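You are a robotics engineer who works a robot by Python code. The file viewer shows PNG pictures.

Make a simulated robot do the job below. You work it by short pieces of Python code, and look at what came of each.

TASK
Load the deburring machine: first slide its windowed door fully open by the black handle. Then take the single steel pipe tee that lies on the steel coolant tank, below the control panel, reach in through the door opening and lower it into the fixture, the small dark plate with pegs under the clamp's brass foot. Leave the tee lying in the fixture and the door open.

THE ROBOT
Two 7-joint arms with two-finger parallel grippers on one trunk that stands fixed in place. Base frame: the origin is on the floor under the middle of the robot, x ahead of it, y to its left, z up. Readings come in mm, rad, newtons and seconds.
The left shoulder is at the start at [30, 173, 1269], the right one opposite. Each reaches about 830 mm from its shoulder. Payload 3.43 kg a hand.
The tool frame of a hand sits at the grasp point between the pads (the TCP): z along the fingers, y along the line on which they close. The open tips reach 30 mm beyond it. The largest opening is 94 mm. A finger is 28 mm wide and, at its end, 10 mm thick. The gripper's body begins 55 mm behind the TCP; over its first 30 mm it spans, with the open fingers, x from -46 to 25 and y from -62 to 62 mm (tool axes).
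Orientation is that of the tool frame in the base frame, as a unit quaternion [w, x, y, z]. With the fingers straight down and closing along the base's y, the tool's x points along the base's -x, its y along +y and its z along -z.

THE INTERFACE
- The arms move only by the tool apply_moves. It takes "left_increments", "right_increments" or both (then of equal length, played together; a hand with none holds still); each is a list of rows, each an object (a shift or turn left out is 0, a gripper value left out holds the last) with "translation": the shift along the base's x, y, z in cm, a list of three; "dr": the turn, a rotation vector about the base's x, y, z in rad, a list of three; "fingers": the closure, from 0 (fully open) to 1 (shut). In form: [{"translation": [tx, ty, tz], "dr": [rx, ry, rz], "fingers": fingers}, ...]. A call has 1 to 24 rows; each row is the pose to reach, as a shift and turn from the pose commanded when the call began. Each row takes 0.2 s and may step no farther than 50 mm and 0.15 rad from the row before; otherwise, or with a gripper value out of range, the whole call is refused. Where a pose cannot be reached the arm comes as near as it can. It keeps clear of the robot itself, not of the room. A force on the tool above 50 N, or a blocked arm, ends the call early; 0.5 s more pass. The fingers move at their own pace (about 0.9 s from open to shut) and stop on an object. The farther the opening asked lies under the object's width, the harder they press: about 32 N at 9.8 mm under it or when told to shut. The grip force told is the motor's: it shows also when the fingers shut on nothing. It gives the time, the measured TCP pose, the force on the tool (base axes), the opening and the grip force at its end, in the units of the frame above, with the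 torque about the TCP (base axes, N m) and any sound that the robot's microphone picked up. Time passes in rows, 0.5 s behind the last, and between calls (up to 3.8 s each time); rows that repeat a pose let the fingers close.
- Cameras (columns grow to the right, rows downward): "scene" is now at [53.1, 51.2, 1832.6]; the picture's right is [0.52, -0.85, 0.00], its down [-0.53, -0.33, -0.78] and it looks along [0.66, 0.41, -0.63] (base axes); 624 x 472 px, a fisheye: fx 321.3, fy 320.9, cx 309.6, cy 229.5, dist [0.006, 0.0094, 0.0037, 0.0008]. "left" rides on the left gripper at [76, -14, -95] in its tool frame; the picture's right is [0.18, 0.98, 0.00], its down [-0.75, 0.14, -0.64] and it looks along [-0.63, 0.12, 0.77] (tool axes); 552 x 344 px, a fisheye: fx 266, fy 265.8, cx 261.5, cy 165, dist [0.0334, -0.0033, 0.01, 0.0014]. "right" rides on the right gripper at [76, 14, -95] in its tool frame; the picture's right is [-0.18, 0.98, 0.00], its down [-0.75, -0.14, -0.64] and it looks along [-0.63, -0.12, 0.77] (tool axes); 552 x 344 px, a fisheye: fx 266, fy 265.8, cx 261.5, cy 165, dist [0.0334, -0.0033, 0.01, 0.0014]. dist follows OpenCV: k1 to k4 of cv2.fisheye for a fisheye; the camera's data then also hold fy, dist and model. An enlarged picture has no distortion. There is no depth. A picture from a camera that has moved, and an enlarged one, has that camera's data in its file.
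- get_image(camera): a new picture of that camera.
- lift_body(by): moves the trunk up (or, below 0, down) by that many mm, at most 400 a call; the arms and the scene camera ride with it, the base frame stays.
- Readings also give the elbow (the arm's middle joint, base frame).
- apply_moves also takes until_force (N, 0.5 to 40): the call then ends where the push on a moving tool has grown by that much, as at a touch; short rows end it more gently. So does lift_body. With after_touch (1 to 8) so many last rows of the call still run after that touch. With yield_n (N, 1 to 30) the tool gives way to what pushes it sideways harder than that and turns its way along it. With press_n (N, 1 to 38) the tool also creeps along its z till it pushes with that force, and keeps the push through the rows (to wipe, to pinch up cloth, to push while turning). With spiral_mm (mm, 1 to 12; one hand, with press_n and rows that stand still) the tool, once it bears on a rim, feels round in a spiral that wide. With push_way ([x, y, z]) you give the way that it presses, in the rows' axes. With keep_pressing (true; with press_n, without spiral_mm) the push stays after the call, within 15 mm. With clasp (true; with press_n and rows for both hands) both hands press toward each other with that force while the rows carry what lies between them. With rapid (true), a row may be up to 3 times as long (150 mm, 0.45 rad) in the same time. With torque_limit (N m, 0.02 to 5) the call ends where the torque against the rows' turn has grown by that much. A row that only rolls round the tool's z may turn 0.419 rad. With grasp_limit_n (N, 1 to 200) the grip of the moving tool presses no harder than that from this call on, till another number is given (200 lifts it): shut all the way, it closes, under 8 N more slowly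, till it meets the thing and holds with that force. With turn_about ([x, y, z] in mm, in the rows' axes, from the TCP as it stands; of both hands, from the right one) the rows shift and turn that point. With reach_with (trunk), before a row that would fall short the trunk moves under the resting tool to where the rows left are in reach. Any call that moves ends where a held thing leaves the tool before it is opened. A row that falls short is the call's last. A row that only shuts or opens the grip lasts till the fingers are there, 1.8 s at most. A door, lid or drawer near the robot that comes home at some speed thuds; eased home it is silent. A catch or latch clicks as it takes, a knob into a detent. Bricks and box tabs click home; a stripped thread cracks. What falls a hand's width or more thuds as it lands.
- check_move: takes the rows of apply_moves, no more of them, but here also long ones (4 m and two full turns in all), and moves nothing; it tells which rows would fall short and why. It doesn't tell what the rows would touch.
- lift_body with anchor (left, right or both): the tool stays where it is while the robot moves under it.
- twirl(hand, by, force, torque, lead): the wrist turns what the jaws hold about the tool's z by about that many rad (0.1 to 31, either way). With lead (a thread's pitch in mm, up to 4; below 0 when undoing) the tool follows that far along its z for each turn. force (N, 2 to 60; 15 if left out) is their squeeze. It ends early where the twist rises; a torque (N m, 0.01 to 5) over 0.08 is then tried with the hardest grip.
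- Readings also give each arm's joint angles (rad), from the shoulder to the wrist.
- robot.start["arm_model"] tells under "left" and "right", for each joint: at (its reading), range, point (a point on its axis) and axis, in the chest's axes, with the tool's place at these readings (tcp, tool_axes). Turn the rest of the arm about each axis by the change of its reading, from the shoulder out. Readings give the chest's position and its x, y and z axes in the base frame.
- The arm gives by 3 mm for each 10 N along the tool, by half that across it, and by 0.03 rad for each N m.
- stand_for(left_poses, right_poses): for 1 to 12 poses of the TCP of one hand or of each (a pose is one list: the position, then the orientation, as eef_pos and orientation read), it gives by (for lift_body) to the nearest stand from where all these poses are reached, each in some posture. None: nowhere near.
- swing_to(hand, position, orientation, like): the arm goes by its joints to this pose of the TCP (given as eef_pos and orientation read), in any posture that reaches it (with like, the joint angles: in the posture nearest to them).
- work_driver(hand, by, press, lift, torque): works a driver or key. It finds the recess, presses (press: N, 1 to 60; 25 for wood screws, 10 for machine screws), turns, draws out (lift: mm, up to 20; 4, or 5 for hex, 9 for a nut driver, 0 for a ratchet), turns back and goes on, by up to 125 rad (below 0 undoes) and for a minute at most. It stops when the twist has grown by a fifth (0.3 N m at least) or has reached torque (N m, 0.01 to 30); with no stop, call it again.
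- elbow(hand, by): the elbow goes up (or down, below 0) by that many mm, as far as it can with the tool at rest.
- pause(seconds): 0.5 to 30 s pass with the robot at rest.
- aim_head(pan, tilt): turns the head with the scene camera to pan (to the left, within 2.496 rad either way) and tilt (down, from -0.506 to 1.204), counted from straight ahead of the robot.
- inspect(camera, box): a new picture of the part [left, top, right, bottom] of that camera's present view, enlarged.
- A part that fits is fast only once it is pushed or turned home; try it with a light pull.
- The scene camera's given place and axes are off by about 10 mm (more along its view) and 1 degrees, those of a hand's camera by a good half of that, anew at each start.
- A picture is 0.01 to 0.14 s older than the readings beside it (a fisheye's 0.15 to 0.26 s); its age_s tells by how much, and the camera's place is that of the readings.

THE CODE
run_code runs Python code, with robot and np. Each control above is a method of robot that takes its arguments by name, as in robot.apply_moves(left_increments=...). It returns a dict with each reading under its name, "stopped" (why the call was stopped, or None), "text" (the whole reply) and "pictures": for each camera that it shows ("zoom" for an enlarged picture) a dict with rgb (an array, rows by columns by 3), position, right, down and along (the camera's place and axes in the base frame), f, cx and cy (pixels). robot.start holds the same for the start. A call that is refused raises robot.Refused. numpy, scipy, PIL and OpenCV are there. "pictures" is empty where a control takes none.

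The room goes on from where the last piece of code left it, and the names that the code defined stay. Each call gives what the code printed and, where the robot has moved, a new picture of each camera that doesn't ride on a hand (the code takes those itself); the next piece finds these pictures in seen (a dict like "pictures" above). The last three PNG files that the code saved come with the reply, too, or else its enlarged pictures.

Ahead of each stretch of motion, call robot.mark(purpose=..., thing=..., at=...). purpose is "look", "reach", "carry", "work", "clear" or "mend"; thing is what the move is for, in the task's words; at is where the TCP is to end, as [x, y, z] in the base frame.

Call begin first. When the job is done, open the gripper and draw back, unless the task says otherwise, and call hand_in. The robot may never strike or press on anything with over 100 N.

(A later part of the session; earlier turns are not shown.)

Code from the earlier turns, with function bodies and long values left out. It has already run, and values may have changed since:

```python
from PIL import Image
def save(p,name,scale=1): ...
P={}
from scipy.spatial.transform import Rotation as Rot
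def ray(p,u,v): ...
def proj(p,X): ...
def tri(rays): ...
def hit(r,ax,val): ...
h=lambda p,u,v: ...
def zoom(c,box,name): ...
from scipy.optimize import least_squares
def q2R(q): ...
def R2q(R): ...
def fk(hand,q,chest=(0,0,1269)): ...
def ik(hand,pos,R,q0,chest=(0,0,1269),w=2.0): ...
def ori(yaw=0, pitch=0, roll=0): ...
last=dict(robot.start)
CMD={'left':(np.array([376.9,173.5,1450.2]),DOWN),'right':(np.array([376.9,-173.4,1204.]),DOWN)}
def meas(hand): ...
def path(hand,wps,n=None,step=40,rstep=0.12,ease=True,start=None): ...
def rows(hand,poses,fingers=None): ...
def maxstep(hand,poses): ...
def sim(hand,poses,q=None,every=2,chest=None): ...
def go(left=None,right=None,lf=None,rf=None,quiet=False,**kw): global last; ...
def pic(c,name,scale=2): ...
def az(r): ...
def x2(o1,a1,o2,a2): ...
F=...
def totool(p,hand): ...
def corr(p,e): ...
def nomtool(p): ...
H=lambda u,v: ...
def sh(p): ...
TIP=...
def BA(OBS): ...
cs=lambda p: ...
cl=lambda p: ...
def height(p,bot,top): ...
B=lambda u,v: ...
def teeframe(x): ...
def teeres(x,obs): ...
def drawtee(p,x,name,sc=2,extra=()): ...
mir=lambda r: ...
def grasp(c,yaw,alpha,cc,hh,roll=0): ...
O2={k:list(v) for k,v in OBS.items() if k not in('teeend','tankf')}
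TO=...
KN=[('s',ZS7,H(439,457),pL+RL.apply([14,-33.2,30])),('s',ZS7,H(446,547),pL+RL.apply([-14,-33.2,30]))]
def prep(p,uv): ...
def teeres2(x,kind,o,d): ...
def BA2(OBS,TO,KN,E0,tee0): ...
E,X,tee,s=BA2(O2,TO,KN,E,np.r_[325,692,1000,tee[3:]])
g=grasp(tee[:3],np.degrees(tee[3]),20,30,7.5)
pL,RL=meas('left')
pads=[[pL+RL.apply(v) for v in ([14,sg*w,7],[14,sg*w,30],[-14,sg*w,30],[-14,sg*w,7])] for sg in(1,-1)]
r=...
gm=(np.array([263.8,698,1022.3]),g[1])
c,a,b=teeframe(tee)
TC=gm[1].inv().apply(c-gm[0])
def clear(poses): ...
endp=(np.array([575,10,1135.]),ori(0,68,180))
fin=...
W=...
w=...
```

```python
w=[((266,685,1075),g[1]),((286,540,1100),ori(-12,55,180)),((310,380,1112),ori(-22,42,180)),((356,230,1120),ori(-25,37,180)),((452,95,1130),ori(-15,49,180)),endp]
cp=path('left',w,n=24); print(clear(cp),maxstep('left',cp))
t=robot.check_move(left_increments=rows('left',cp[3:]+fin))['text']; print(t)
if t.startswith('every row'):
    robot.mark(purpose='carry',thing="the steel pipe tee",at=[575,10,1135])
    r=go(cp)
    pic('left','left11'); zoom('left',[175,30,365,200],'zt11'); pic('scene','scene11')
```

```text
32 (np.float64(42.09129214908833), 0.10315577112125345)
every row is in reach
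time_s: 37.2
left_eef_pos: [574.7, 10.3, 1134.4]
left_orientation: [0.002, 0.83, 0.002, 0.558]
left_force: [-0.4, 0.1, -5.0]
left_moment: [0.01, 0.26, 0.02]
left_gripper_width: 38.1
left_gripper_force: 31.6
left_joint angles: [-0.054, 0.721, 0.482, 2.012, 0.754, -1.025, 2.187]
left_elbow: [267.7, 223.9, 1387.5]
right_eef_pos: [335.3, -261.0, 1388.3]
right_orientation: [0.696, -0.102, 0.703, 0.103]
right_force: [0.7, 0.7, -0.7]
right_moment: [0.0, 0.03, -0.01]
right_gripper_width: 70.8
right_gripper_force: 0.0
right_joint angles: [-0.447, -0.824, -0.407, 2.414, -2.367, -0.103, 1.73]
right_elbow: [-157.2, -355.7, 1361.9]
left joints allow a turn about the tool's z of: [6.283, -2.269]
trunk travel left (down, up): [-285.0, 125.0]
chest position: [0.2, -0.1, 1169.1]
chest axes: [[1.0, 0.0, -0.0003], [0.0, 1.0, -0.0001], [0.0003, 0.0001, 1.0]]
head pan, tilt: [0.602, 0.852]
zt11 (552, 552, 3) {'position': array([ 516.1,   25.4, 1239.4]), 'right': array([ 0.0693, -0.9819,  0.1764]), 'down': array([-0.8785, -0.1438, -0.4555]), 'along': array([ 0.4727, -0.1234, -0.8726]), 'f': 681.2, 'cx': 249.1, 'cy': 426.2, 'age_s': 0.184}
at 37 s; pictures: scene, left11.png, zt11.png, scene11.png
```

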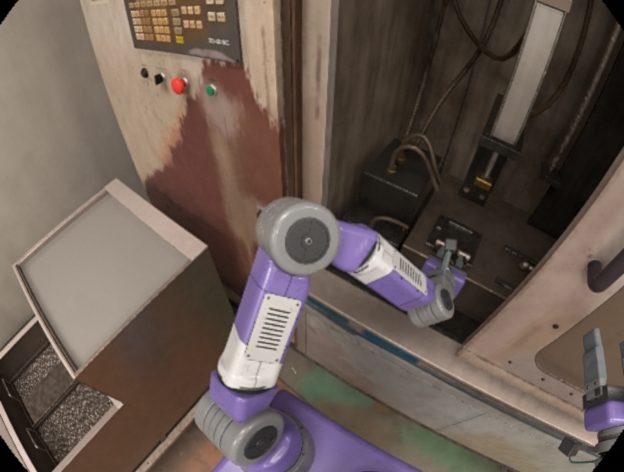

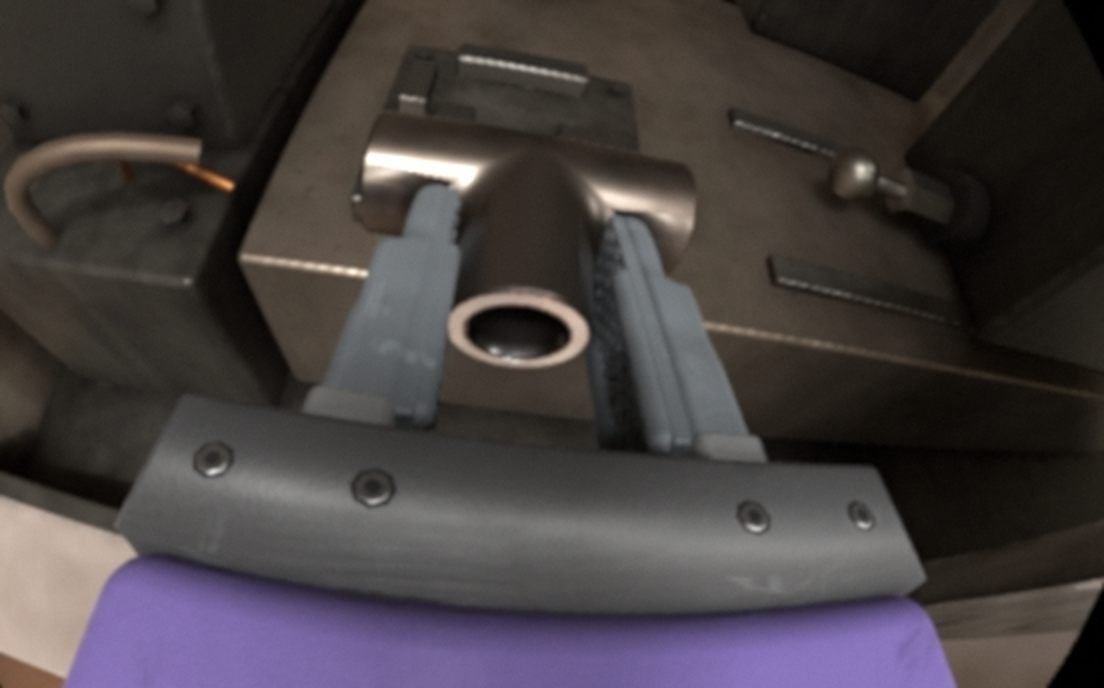

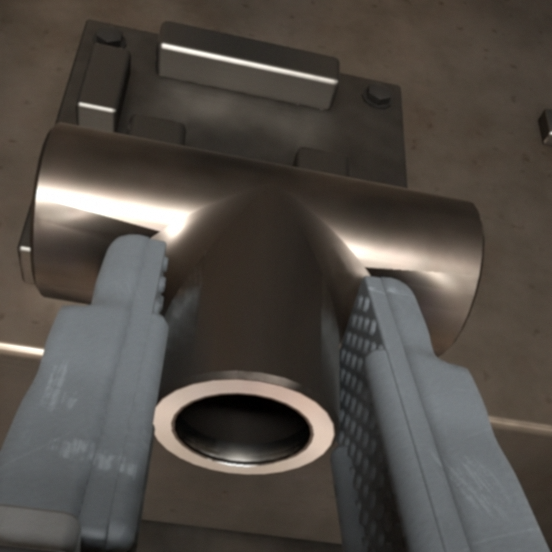

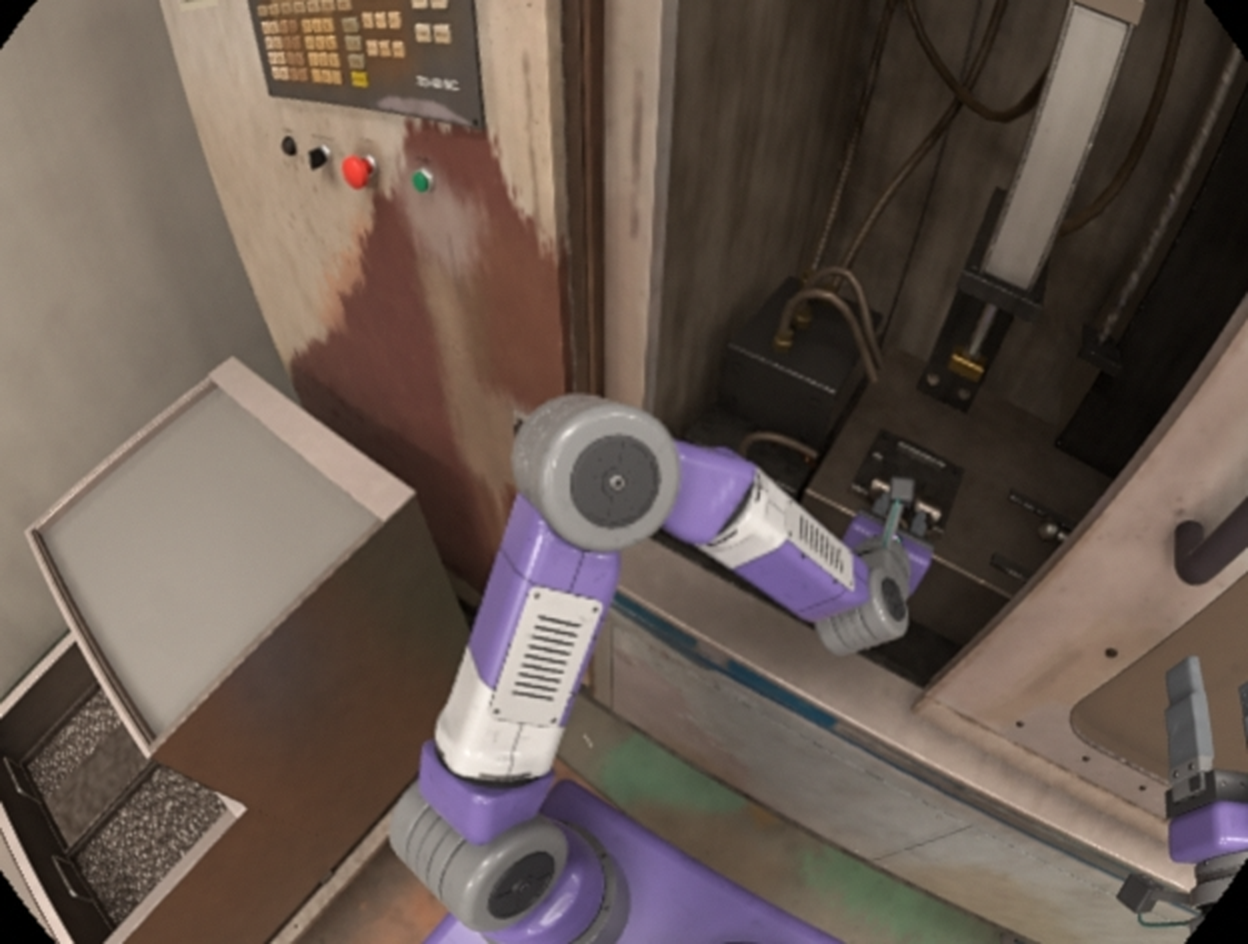

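```python
zoom('left',[165,0,335,130],'zf11'); zoom('scene',[395,195,545,300],'zs11'); zoom('left',[340,30,470,160],'zr11')
for n in ('zf11','zs11','zr11'):
    im=np.clip(255*(P[n]['rgb']/220.)**0.7,0,255).astype(np.uint8); Image.fromarray(im).resize((im.shape[1]*2,im.shape[0]*2),Image.LANCZOS).save(n+'.png')
```

```text
zf11 (552, 552, 3) {'position': array([ 516.1,   25.4, 1239.4]), 'right': array([ 0.0693, -0.9819,  0.1764]), 'down': array([-0.8785, -0.1438, -0.4555]), 'along': array([ 0.4727, -0.1234, -0.8726]), 'f': 733.6, 'cx': 315.8, 'cy': 594.9, 'age_s': 0.184}
zs11 (624, 624, 3) {'position': array([  43.2,   50. , 1716. ]), 'right': array([ 0.5657, -0.8246, -0.0001]), 'down': array([-0.6205, -0.4256, -0.6587]), 'along': array([ 0.5432,  0.3727, -0.7524]), 'f': 980.1, 'cx': -267.3, 'cy': 242.7, 'age_s': 0.156}
zr11 (552, 552, 3) {'position': array([ 516.1,   25.4, 1239.4]), 'right': array([ 0.0693, -0.9819,  0.1764]), 'down': array([-0.8785, -0.1438, -0.4555]), 'along': array([ 0.4727, -0.1234, -0.8726]), 'f': 719.7, 'cx': -218.2, 'cy': 532.2, 'age_s': 0.184}
at 37 s; pictures: zf11.png, zs11.png, zr11.png
```

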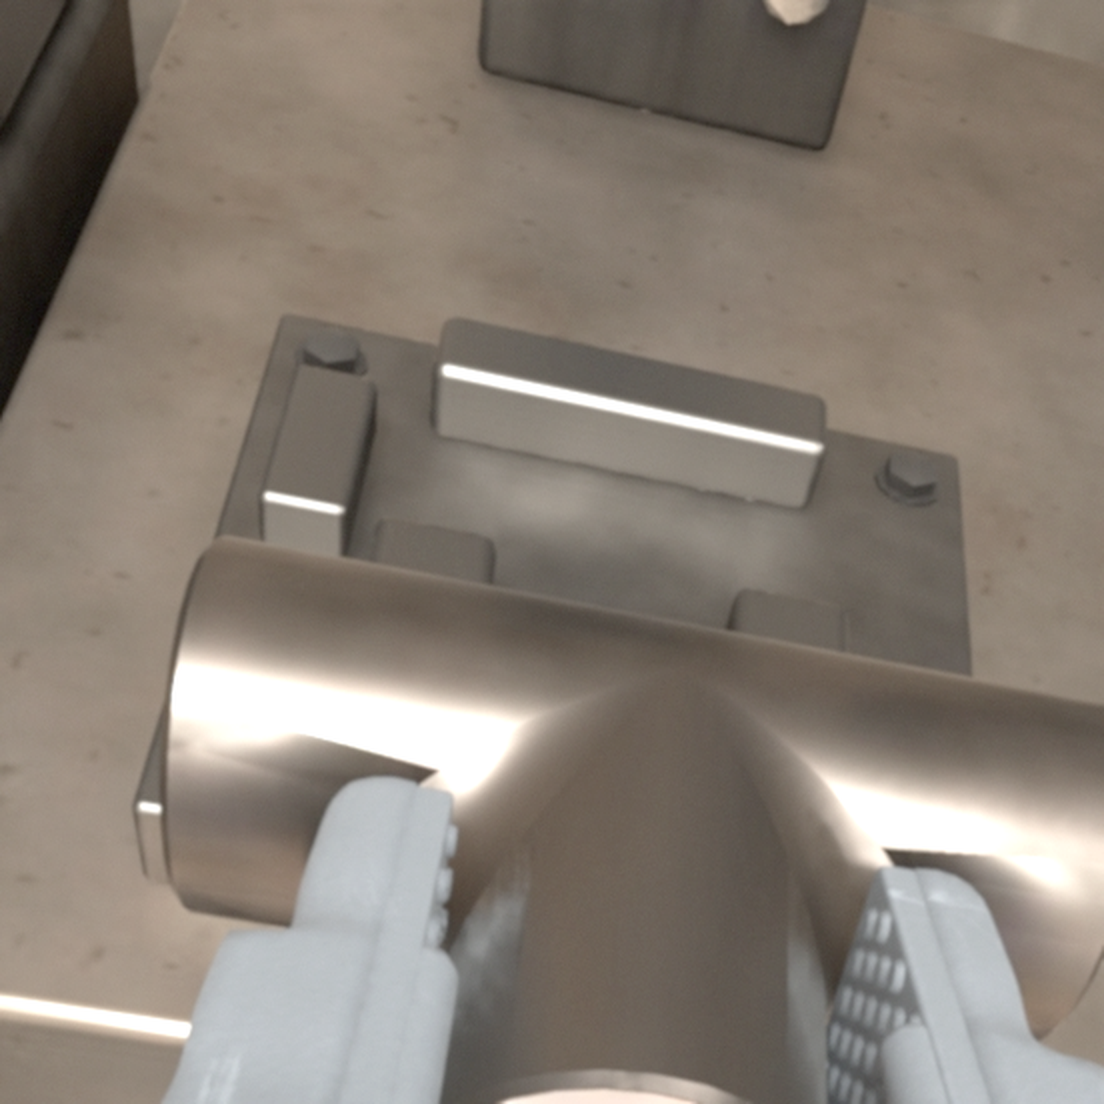

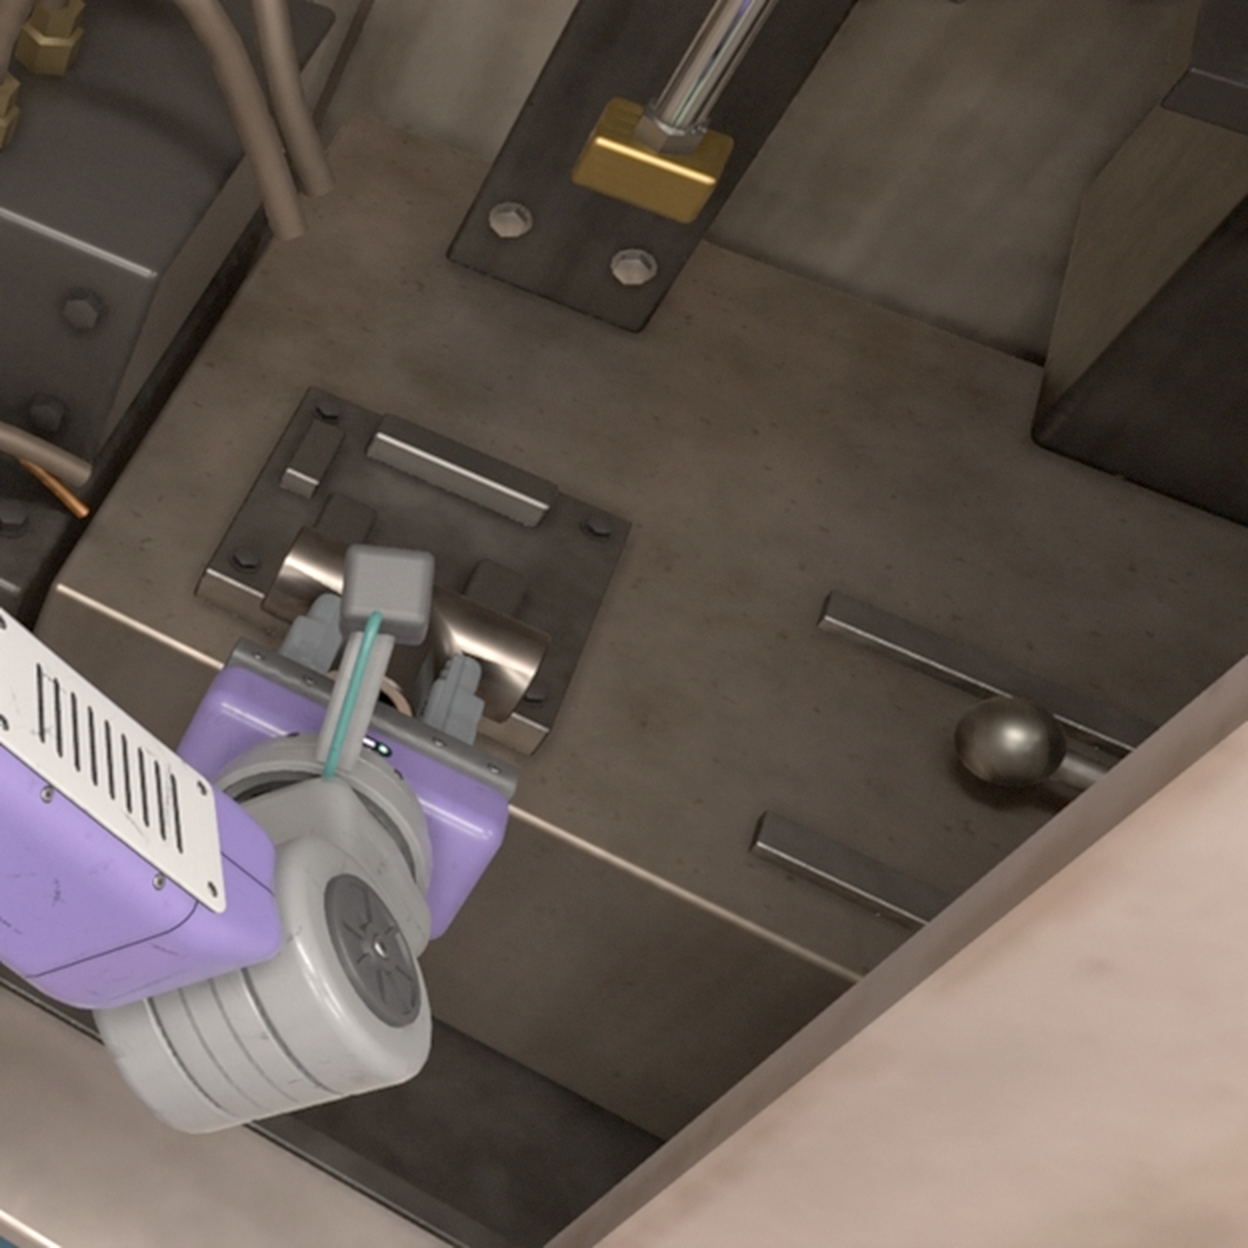

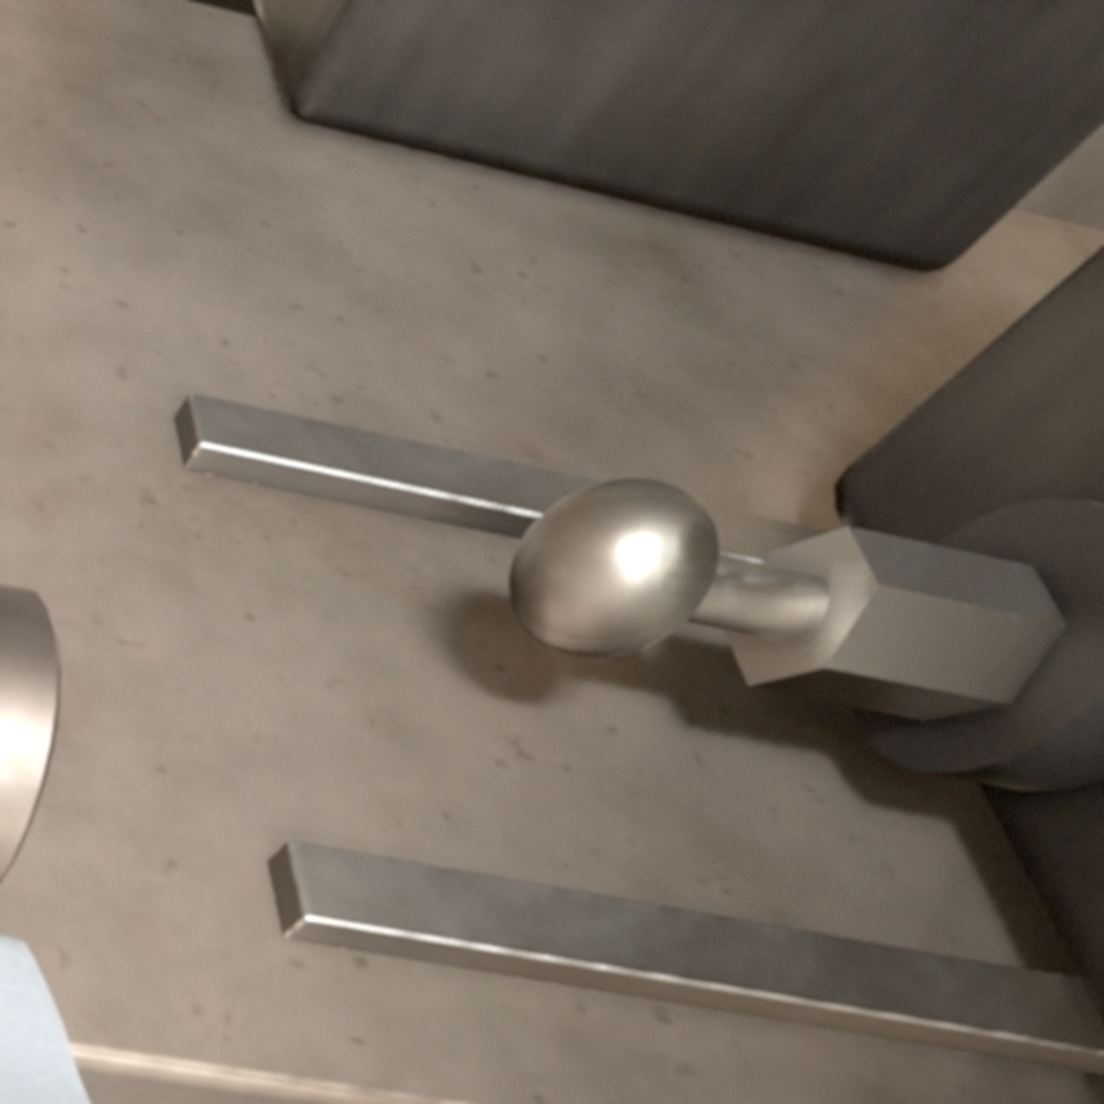

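```python
ZF,ZS11,ZR=P['zf11'],P['zs11'],P['zr11']
O3={k:list(v) for k,v in O2.items()}
HF=dict(BL=(282,315),BR=(957,457),FL=(138,806),barL=(442,370),barR=(823,448),end_l=(264,496),end_r=(344,510))
for k in HF: O3[k].append(('l',ZF,H(*HF[k])))
O3['rail1']=[('l',ZR,H(201,444)),('s',ZS11,H(826,619))]
O3['rail2']=[('l',ZR,H(305,917)),('s',ZS11,H(757,843))]
O3['colL']=[('l',ZF,H(481,69)),('s',ZS11,H(448,258))]
O3['colR']=[('l',ZF,H(825,149)),('s',ZS11,H(640,332))]
O3['blk']=[('l',ZR,H(297,118)),('s',ZS11,H(1034,442))]
O3['table']=[('l',P['left11'],H(241,257)),('s',ZS11,H(59,587)),('s',P['zi6'],(329,507))]
O3['foot']=[('s',ZS11,H(655,160)),('s',P['zi6'],(383,227))]
pL,RL=meas('left'); KN2=KN+[('s',ZS11,H(452,655),pL+RL.apply([14,20,30]))]
E,X,tee2,s=BA2(O3,TO,KN2,E,tee)
print(E,s.x[18],s.cost,np.abs(s.fun).max()); print(tee2)
for k in list(X)[13:]: print(k,X[k].round(1))
zp=np.mean([X[k][2] for k in('BL','BR','FL')]+[X[k][2]-15 for k in('barL','barR','end_l','end_r')]); print('plate',zp)
for dz in (0,5):
  print('dz',dz)
  for n,uv,hh in [('barL',(442,370),15),('barR',(823,448),15),('barbotL',(440,435),0),('barbotR',(803,508),0),('pegL_br',(495,538),15),('pegR_bl',(737,588),15),('end_r',(346,510),15),('end_br',(376,380),15),('FL',(138,806),0),('BL',(282,315),0),('BR',(957,457),0)]:
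    print(n,hit(h(cl(ZF),*uv),2,zp+hh+dz))
```

```text
[[-0.3061 -5.9255  0.3373 -0.0105  0.0051 -0.0115]
 [-1.9271  1.3799  2.6266 -0.0015  0.0067  0.0037]
 [ 0.2995  3.4929  0.715   0.0015  0.0024  0.0017]] 1.2118031746171682 24.301198706458848 1.3285494787252041
[ 316.2599  694.2904 1008.3087   -0.0676   18.8923   47.4524   49.6012]
BL [ 816.3   84.  1039.3]
BR [ 819.7  -64.7 1037.4]
FR [ 674.2  -63.6 1046.5]
FL [ 675.6   82.3 1045.2]
barL [ 787.2   47.8 1054.3]
barR [ 788.2  -28.6 1054. ]
pegL_l [ 706.8   51.2 1058.9]
pegL_r [ 707.5   33.  1058.2]
pegR_l [ 706.8  -14.6 1058.8]
pegR_r [ 706.8  -32.6 1059. ]
end_l [ 743.8   74.2 1052.9]
end_r [ 744.9   60.4 1052.3]
rail1 [ 829.9 -153.4 1023.1]
rail2 [ 687.5 -152.4 1024.8]
colL [ 977.6   58.  1015.8]
colR [ 982.   -40.9 1014.3]
blk [1009.8 -218.4 1017. ]
table [ 650.9  137.1 1020.3]
foot [ 749.9    9.1 1261.4]
plate 1039.323198062816
dz 0
barL [ 786.9   48.1 1054.3]
barR [ 787.9  -28.2 1054.3]
barbotL [ 788.6   47.7 1039.3]
barbotR [ 789.3  -28.5 1039.3]
pegL_br [ 742.9   33.  1054.3]
pegR_bl [ 742.4  -11.9 1054.3]
end_r [ 742.4   59.7 1054.3]
end_br [ 779.8   59.8 1054.3]
FL [ 680.7   84.1 1039.3]
BL [ 816.    84.1 1039.3]
BR [ 817.1  -63.6 1039.3]
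dz 5
barL [ 779.5   47.5 1059.3]
barR [ 780.4  -26.7 1059.3]
barbotL [ 781.7   47.2 1044.3]
barbotR [ 782.4  -27.1 1044.3]
pegL_br [ 736.6   32.9 1059.3]
pegR_bl [ 736.2  -10.8 1059.3]
end_r [ 736.2   58.8 1059.3]
end_br [ 772.5   58.9 1059.3]
FL [ 676.5   82.6 1044.3]
BL [ 808.4   82.6 1044.3]
BR [ 809.5  -61.3 1044.3]
at 37 s; pictures: none, as the robot has not moved
```

```python
Rp=ori(0.3,70,180); hov=np.array([764,10.3,1089])-Rp.apply(TC); print(hov)
robot.mark(purpose='carry',thing="the steel pipe tee",at=[float(v) for v in hov.round()])
r=go(path('left',[((660,10,1123),ori(0.2,69.5,180)),(hov,Rp)],n=8))
pic('left','left12'); zoom('left',[155,40,385,225],'zf12'); zoom('scene',[415,200,495,280],'zs12')
def bright(n):
    im=np.clip(255*(P[n]['rgb']/220.)**0.7,0,255).astype(np.uint8); Image.fromarray(im).resize((im.shape[1]*2,im.shape[0]*2),Image.LANCZOS).save(n+'.png')
bright('zf12');bright('zs12')
```

```text
[ 710.4469    9.9637 1103.9504]
time_s: 39.1
left_eef_pos: [710.4, 9.3, 1103.9]
left_orientation: [-0.003, 0.818, 0.003, 0.575]
left_force: [0.1, -0.7, -6.2]
left_moment: [-0.01, 0.26, 0.01]
left_gripper_width: 38.1
left_gripper_force: 32.2
left_joint angles: [-0.061, 1.031, 0.403, 1.435, 0.696, -0.796, 2.011]
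left_elbow: [321.7, 190.9, 1310.6]
right_eef_pos: [336.1, -261.1, 1388.7]
right_orientation: [0.695, -0.101, 0.704, 0.103]
right_force: [0.2, -1.0, -0.2]
right_moment: [0.03, 0.0, -0.01]
right_gripper_width: 70.8
right_gripper_force: 0.0
right_joint angles: [-0.447, -0.824, -0.407, 2.414, -2.367, -0.103, 1.73]
right_elbow: [-157.2, -355.7, 1361.9]
left joints allow a turn about the tool's z of: [6.283, -2.269]
trunk travel left (down, up): [-285.0, 125.0]
chest position: [0.5, -0.2, 1169.1]
chest axes: [[1.0, 0.0, -0.0006], [0.0, 1.0, 0.0], [0.0006, 0.0, 1.0]]
head pan, tilt: [0.602, 0.852]
zf12 (552, 552, 3) {'position': array([ 647.3,   23. , 1208.9]), 'right': array([ 0.0693, -0.9826,  0.1725]), 'down': array([-0.858 , -0.1468, -0.492 ]), 'along': array([ 0.5088, -0.114 , -0.8533]), 'f': 558.4, 'cx': 252.7, 'cy': 358.8, 'age_s': 0.182}
zs12 (624, 624, 3) {'position': array([  43.6,   49.9, 1716. ]), 'right': array([ 0.5657, -0.8246, -0.0003]), 'down': array([-0.6207, -0.4255, -0.6586]), 'along': array([ 0.5429,  0.3728, -0.7525]), 'f': 1983.9, 'cx': -674.7, 'cy': 237.8, 'age_s': 0.154}
at 39 s; pictures: scene, left12.png, zf12.png, zs12.png
```

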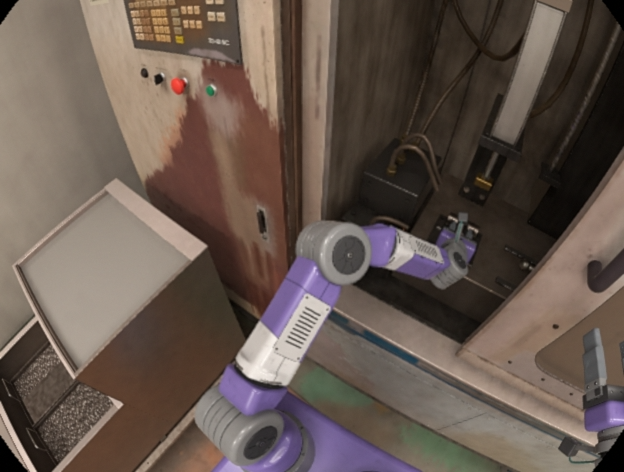

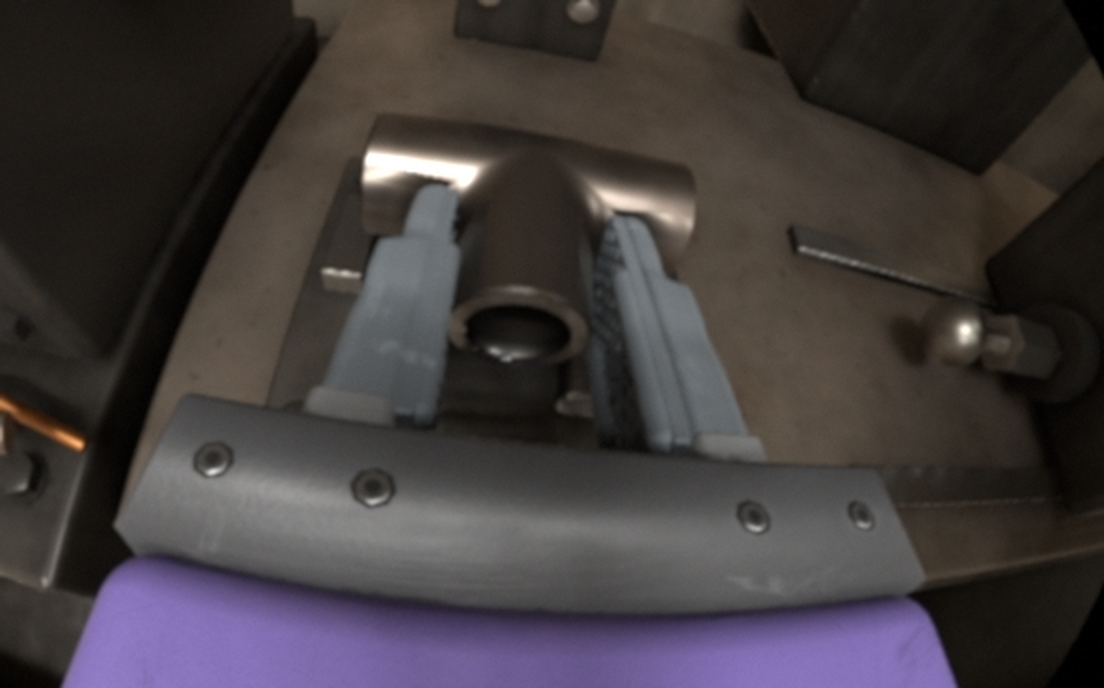

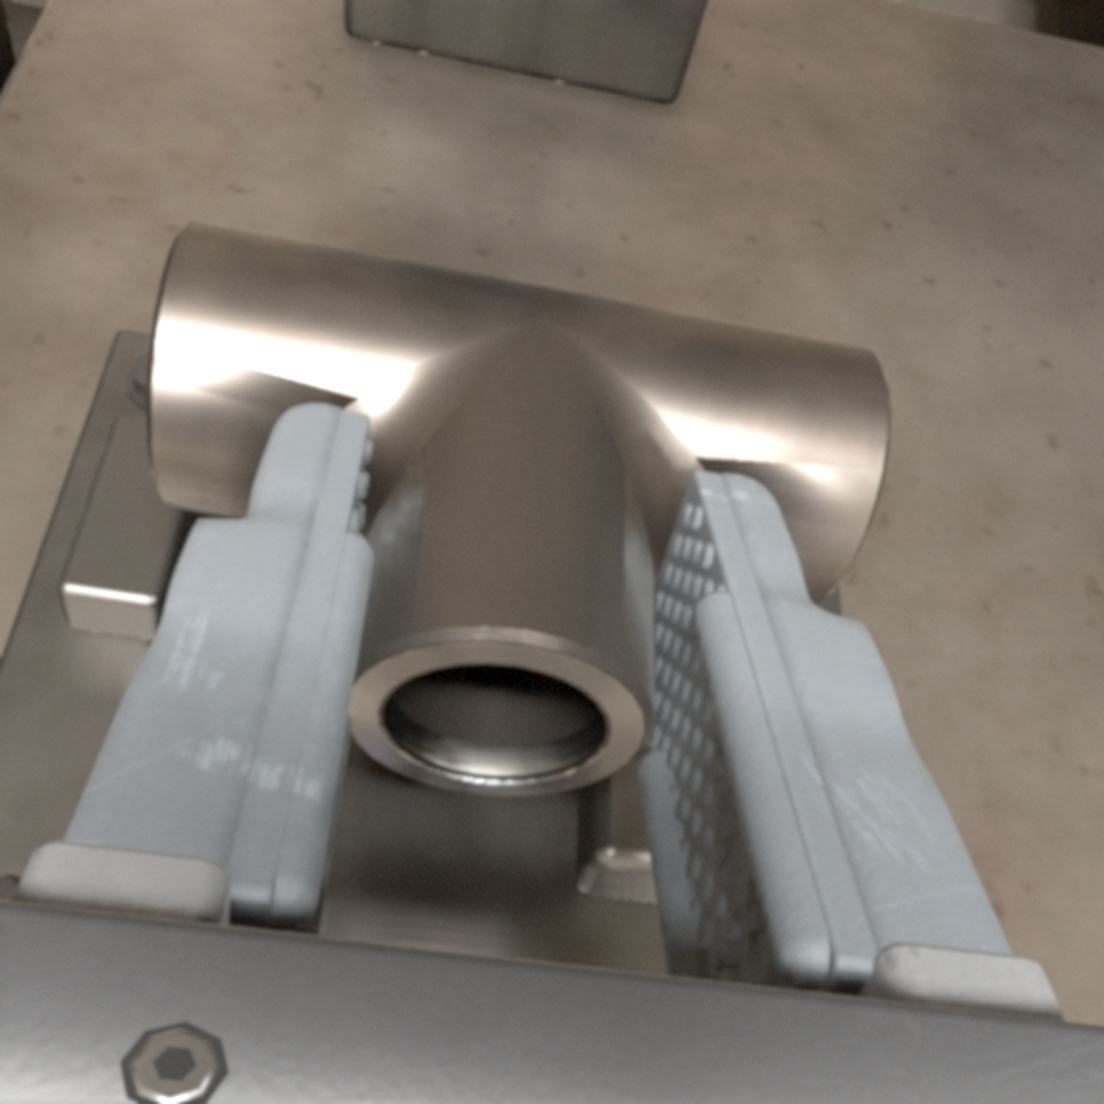

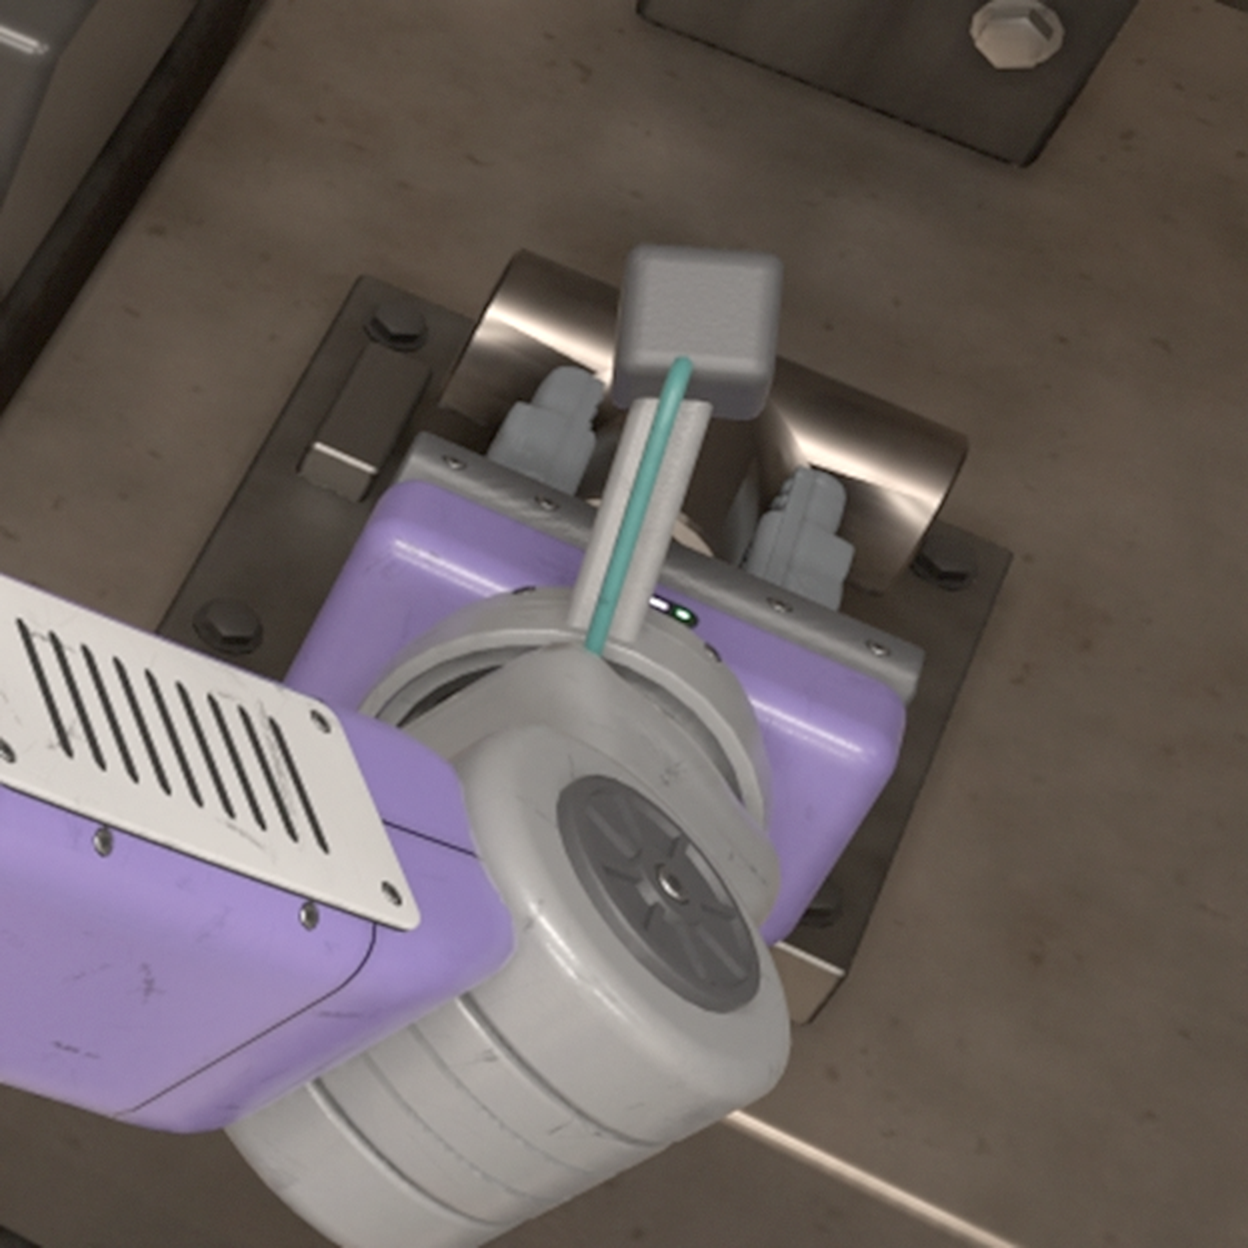

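```python
ZG,ZS12=P['zf12'],P['zs12']
O4={k:list(v) for k,v in O3.items()}
HG=dict(BL=(119,331),end_l=(63,588),end_r=(156,600),pegR_l=(594,852),colL=(347,35),colR=(675,102))
for k in HG: O4[k].append(('l',ZG,H(*HG[k])))
O4['rail1'].append(('l',P['left12'],H(798,248)))
pL,RL=meas('left'); KN3=KN2+[('s',ZS12,H(793,468),pL+RL.apply([14,20,30])),('s',ZS12,H(606,377),pL+RL.apply([14,-20,30]))]
E,X,tee3,s=BA2(O4,TO,KN3,E,tee)
print(E,s.x[18],s.cost,np.abs(s.fun).max()); print(tee3)
for k in list(X)[13:]: print(k,X[k].round(1))
for k in ('BL','end_l','end_r'): print('hand only',k,tri([h(cl(ZF),*HF[k]),h(cl(ZG),*HG[k])]))
# tee in the same picture
ob=[(k,)+h(cl(ZG),*uv) for k,uv in [('run',(300,243)),('run',(800,336)),('run',(210,513)),('bend',(349,712)),('bend',(650,725)),('bend',(490,625)),('bend',(505,796)),('far',(153,330)),('near',(891,415))]]
f=lambda x:np.concatenate([teeres2(np.r_[x[:4],19.0,47.8,50],*o) for o in ob])
s2=least_squares(f,[764,10,1089,0]); print('tee now',s2.x,s2.fun.round(1),'expected',pL+RL.apply(TC))
zt=np.mean([X[k][2] for k in('barL','barR','end_l','end_r','pegR_l')]); print('peg top',zt)
for n,uv in [('barL',(442,370)),('barR',(823,448)),('pegL_br',(495,538)),('pegR_bl',(737,588)),('end_r',(344,510))]: print(n,hit(h(cl(ZF),*uv),2,zt))
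for n in ('end_l','end_r','pegR_l'): print('now',n,hit(h(cl(ZG),*HG[n]),2,zt))
```

```text
[[-1.176  -4.7493 -0.7373 -0.0081  0.0056 -0.0123]
 [-1.8457  1.6311  2.8551 -0.0007  0.007   0.0031]
 [ 0.7361  3.7973  0.6165  0.0014  0.0035  0.0017]] 1.1479657404929031 36.27644137429108 1.4232707424099122
[ 316.0484  694.2631 1008.5081   -0.0667   18.8621   47.3718   49.6939]
BL [ 828.1   86.2 1032.4]
BR [ 822.2  -65.2 1036.1]
FR [ 675.5  -63.4 1046.6]
FL [ 677.7   82.9 1042.9]
barL [ 792.1   48.2 1050.9]
barR [ 791.2  -29.  1052.2]
pegL_l [ 707.7   51.6 1059.3]
pegL_r [ 708.4   33.3 1058.6]
pegR_l [ 720.8  -14.5 1044.6]
pegR_r [ 707.8  -32.3 1059.5]
end_l [ 755.5   76.8 1043.8]
end_r [ 757.2   62.3 1042.3]
rail1 [ 840.  -158.3 1017.6]
rail2 [ 687.  -151.9 1025.7]
colL [ 988.7   59.3 1012. ]
colR [ 994.6  -42.5 1009.9]
blk [1012.7 -219.4 1016.2]
table [ 651.5  137.3 1019.7]
foot [ 747.8    9.6 1264.1]
hand only BL (array([ 834.8,   88.1, 1027.2]), [0.6, 0.6])
hand only end_l (array([ 757.1,   77.5, 1042.1]), [0.5, 0.5])
hand only end_r (array([ 757.9,   62.5, 1041.8]), [0.3, 0.3])
tee now [ 764.5955    9.3402 1089.869     0.0097] [-0.3 -0.2 -0.1  0.9  0.6 -0.5 -0.6  0.6 -0.3] expected [ 764.0059    9.8256 1089.1458]
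peg top 1046.7795132093347
barL [ 798.    48.9 1046.8]
barR [ 799.2  -30.6 1046.8]
pegL_br [ 752.2   33.2 1046.8]
pegR_bl [ 751.7  -13.6 1046.8]
end_r [ 751.6   61.3 1046.8]
now end_l [ 754.2   76.5 1046.8]
now end_r [ 754.6   61.7 1046.8]
now pegR_l [ 719.8  -13.9 1046.8]
at 39 s; pictures: none, as the robot has not moved
```

```python
def BA3(OBS,TO,KN,E0,tee0,sf=0.02,HT=()):
    keys=list(OBS); idx={'s':0,'l':1,'r':2}; vid={}
    def pp(c,p,uv):
        key=(c,)+tuple(np.round(p['along'],4)); vid.setdefault(key,len(vid)); return (idx[c],vid[key])+prep(p,uv)
    PO={k:[pp(*o) for o in OBS[k]] for k in keys}
    PT=[(pp(c,p,uv),k) for c,p,k,uv in TO]; PK=[(pp(c,p,uv),X) for c,p,uv,X in KN]; PH=[(pp(c,p,uv),k) for c,p,k,uv in HT]
    nv=len(vid); PP=[((1,nv)+prep(p,uv),t) for p,uv,t in TIP]; out={}
    SG={k:[0.5/p['f']+0.0003 if p.get('model') else 1.0/p['f'] for c,p,uv in OBS[k]] for k in keys}
    pexp=pL+RL.apply(TC)
    def f(x):
        E=x[:18].reshape(3,6); RE=Rot.from_rotvec(E[:,3:]).as_matrix(); fs=x[26:29]; V=np.r_[x[33:],np.zeros(6)].reshape(-1,6); RV=Rot.from_rotvec(V[:,3:]).as_matrix(); res=[]
        def rr(q):
            i,v,o,M,d=q; d=d*[1,1,1+fs[i]]; d=d/np.sqrt(d@d); return o+M@E[i,:3]+V[v,:3],RV[v]@M@RE[i]@d
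        out['rr']=lambda c,p,uv: rr(pp(c,p,uv))
        sg=lambda X,o,a=0.0012:np.hypot(0.4,np.linalg.norm(X-o)*a)
        for k in keys:
            rs=[rr(q) for q in PO[k]]; w=np.ones(len(rs))
            for _ in range(2):
                A=sum(wi*(np.eye(3)-np.outer(d,d)) for wi,(o,d) in zip(w,rs)); b=sum(wi*(o-d*(d@o)) for wi,(o,d) in zip(w,rs))
                if k in F: zk=x[29]+(0 if k in('BL','BR','FL','FR') else 15); A[2,2]+=4; b[2]+=4*zk
                Xk=np.linalg.solve(A,b); w=np.array([sg(Xk,o,a)**-2 for (o,d),a in zip(rs,SG[k])])
            out[k]=Xk
            if k in F: res.append(2*(Xk[2]-zk))
            for (o,d),wi in zip(rs,w): res+=list(((Xk-o)-d*(d@(Xk-o)))*np.sqrt(wi))
        for q,t in PP:
            o,d=rr(q); res+=list(np.cross(np.array([t[0],t[1]*(47+x[18]),t[2]])-o,d)/0.6)
        for q,Xk in PK:
            o,d=rr(q); res+=list(np.cross(Xk-o,d)/1.5)
        for q,k in PT:
            o,d=rr(q); res+=[v/sg(x[19:22],o) for v in teeres2(x[19:26],k,o,d)]
        for q,k in PH:
            o,d=rr(q); res+=[v/sg(x[30:33],o) for v in teeres2(np.r_[x[30:33],0.008,x[23:26]],k,o,d)]
        res+=list((x[30:33]-pexp)/3)+[(x[23]-19.05)/0.4]
        res+=list(E[0]/np.r_[6,6,10,.012,.012,.012])+list(E[1]/np.r_[3.5,3.5,6,.007,.007,.007])+list(E[2]/np.r_[3.5,3.5,6,.007,.007,.007])+[(x[18]-1)/0.7]+list(fs/sf)+list((V[:-1]/np.r_[.7,.7,.7,.002,.002,.002]).ravel())
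        return np.array(res)
    s=least_squares(f,np.r_[E0.ravel(),0.9,tee0,0,0,0,1032,pexp,np.zeros(6*nv)],x_scale='jac',max_nfev=8); f(s.x)
    return out,s
HT=[('l',ZG,k,H(*uv)) for k,uv in [('run',(300,243)),('run',(800,336)),('run',(210,513)),('bend',(349,712)),('bend',(650,725)),('bend',(490,625)),('bend',(505,796)),('far',(153,330)),('near',(891,415))]]
HT+=[('s',ZS12,k,H(*uv)) for k,uv in [('run',(570,267)),('run',(900,407)),('far',(487,312)),('near',(940,515))]]
for sf in (0.0005,0.02):
    X,s=BA3(O4,TO,KN3,E,tee,sf,HT); cov=np.linalg.inv(s.jac.T@s.jac)
    print('sf',sf,'cost',s.cost,'fs',s.x[26:29],'plate z',s.x[29],'+-',cov[29,29]**.5,'tee now',s.x[30:33],'dims',s.x[23:26]); print(s.x[:18].reshape(3,6))
    for k in list(F)+['foot']: print(k,X[k].round(1),end='; ')
    print([hit(X['rr']('l',ZF,H(*uv)),2,s.x[29]+15) for uv in ((495,538),(737,588))])
```

```text
sf 0.0005 cost 60.012608782993865 fs [ 0.0001  0.0001 -0.    ] plate z 1035.5334266743905 +- 1.3511843392840694 tee now [ 762.6698    8.6169 1089.464 ] dims [18.9078 47.8947 49.7085]
[[ 2.109  -3.5342  0.5973 -0.0057  0.0033 -0.0104]
 [-1.6403  1.3931  2.6716 -0.0024  0.0054  0.002 ]
 [-0.802   3.8239  0.6511 -0.0011  0.0043  0.0025]]
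BL [ 823.3   84.6 1035.6]; BR [ 823.4  -65.2 1035.6]; FR [ 685.3  -64.5 1035.6]; FL [ 685.    83.8 1035.7]; barL [ 793.8   47.8 1050.6]; barR [ 793.8  -29.1 1050.7]; pegL_l [ 716.5   51.9 1050.6]; pegL_r [ 716.5   33.4 1050.6]; pegR_l [ 716.3  -14.3 1050.5]; pegR_r [ 716.4  -32.9 1050.6]; end_l [ 749.1   74.5 1050.4]; end_r [ 749.4   60.6 1050.2]; foot [ 758.4    8.  1256.9]; [array([ 749. ,   32.7, 1050.5]), array([ 748.5,  -13.2, 1050.5])]
sf 0.02 cost 56.50652166916577 fs [ 0.0037  0.0156 -0.0054] plate z 1035.7143374849013 +- 1.3941493730980488 tee now [ 762.2205    8.8444 1089.9414] dims [18.9546 48.0773 49.8633]
[[ 2.2034 -2.3536 -1.8047 -0.0045  0.0032 -0.0102]
 [-1.8988  2.2034 -0.8373  0.0014  0.0066  0.0021]
 [-0.662   3.2543  1.2536 -0.0012  0.0039  0.004 ]]
BL [ 823.1   84.7 1035.7]; BR [ 823.1  -64.9 1035.8]; FR [ 685.   -64.2 1035.8]; FL [ 684.8   83.9 1035.9]; barL [ 793.6   48.  1050.8]; barR [ 793.5  -28.9 1050.9]; pegL_l [ 716.3   52.  1050.7]; pegL_r [ 716.3   33.6 1050.7]; pegR_l [ 716.   -14.1 1050.7]; pegR_r [ 716.1  -32.7 1050.7]; end_l [ 748.9   74.6 1050.6]; end_r [ 749.2   60.8 1050.4]; foot [ 757.4    7.6 1257.6]; [array([ 748.8,   32.9, 1050.7]), array([ 748.4,  -13. , 1050.7])]
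at 39 s; pictures: none, as the robot has not moved
```

```python
p0,R0=CMD['left']
ps=[(p0+d,R0) for d in ([3.5,0.2,-2],[7,0.3,-5],[9,0.4,-9],[9,0.4,-13.5],[9,.4,-17.5])]+[(p0+[9,0.4,-z],R0) for z in np.arange(20,46,1.8)]
robot.mark(purpose='carry',thing="the steel pipe tee, into the fixture",at=[719,10,1070])
r=go(ps,until_force=5)
zoom('left',[155,40,385,225],'zf13'); zoom('scene',[415,200,495,280],'zs13'); bright('zf13');bright('zs13')
```

```text
time_s: 41.5
left_eef_pos: [717.5, 9.7, 1081.7]
left_orientation: [-0.001, 0.818, 0.001, 0.575]
left_force: [-2.8, -0.7, -3.9]
left_moment: [-0.03, 0.18, -0.05]
left_gripper_width: 38.1
left_gripper_force: 31.4
left_joint angles: [-0.049, 1.089, 0.398, 1.389, 0.651, -0.785, 2.033]
left_elbow: [330.2, 187.8, 1290.5]
right_eef_pos: [335.6, -262.1, 1389.0]
right_orientation: [0.696, -0.103, 0.703, 0.104]
right_force: [-0.2, 0.0, -0.2]
right_moment: [-0.03, -0.01, -0.03]
right_gripper_width: 70.8
right_gripper_force: 0.1
right_joint angles: [-0.447, -0.824, -0.407, 2.414, -2.367, -0.103, 1.73]
right_elbow: [-157.2, -355.7, 1361.9]
left joints allow a turn about the tool's z of: [6.283, -2.269]
trunk travel left (down, up): [-286.0, 124.0]
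chest position: [-0.2, -0.2, 1169.1]
chest axes: [[1.0, 0.0, 0.0], [0.0, 1.0, 0.0], [0.0, 0.0, 1.0]]
head pan, tilt: [0.602, 0.852]
stopped in row 10 (left hand): the force on the tool changed by as much as was asked; the commanded pose now lies on the row's line, as far along as the tool got
zf13 (552, 552, 3) {'position': array([ 655. ,   24.8, 1185.6]), 'right': array([ 0.0673, -0.9826,  0.1734]), 'down': array([-0.8583, -0.1457, -0.4922]), 'along': array([ 0.5088, -0.1157, -0.8531]), 'f': 558.4, 'cx': 252.7, 'cy': 358.8, 'age_s': 0.186}
zs13 (624, 624, 3) {'position': array([  42.7,   49.8, 1716. ]), 'right': array([ 0.5657, -0.8246,  0.    ]), 'down': array([-0.6203, -0.4255, -0.659 ]), 'along': array([ 0.5434,  0.3728, -0.7522]), 'f': 1983.9, 'cx': -674.7, 'cy': 237.8, 'age_s': 0.158}
at 42 s; pictures: scene, zf13.png, zs13.png
```

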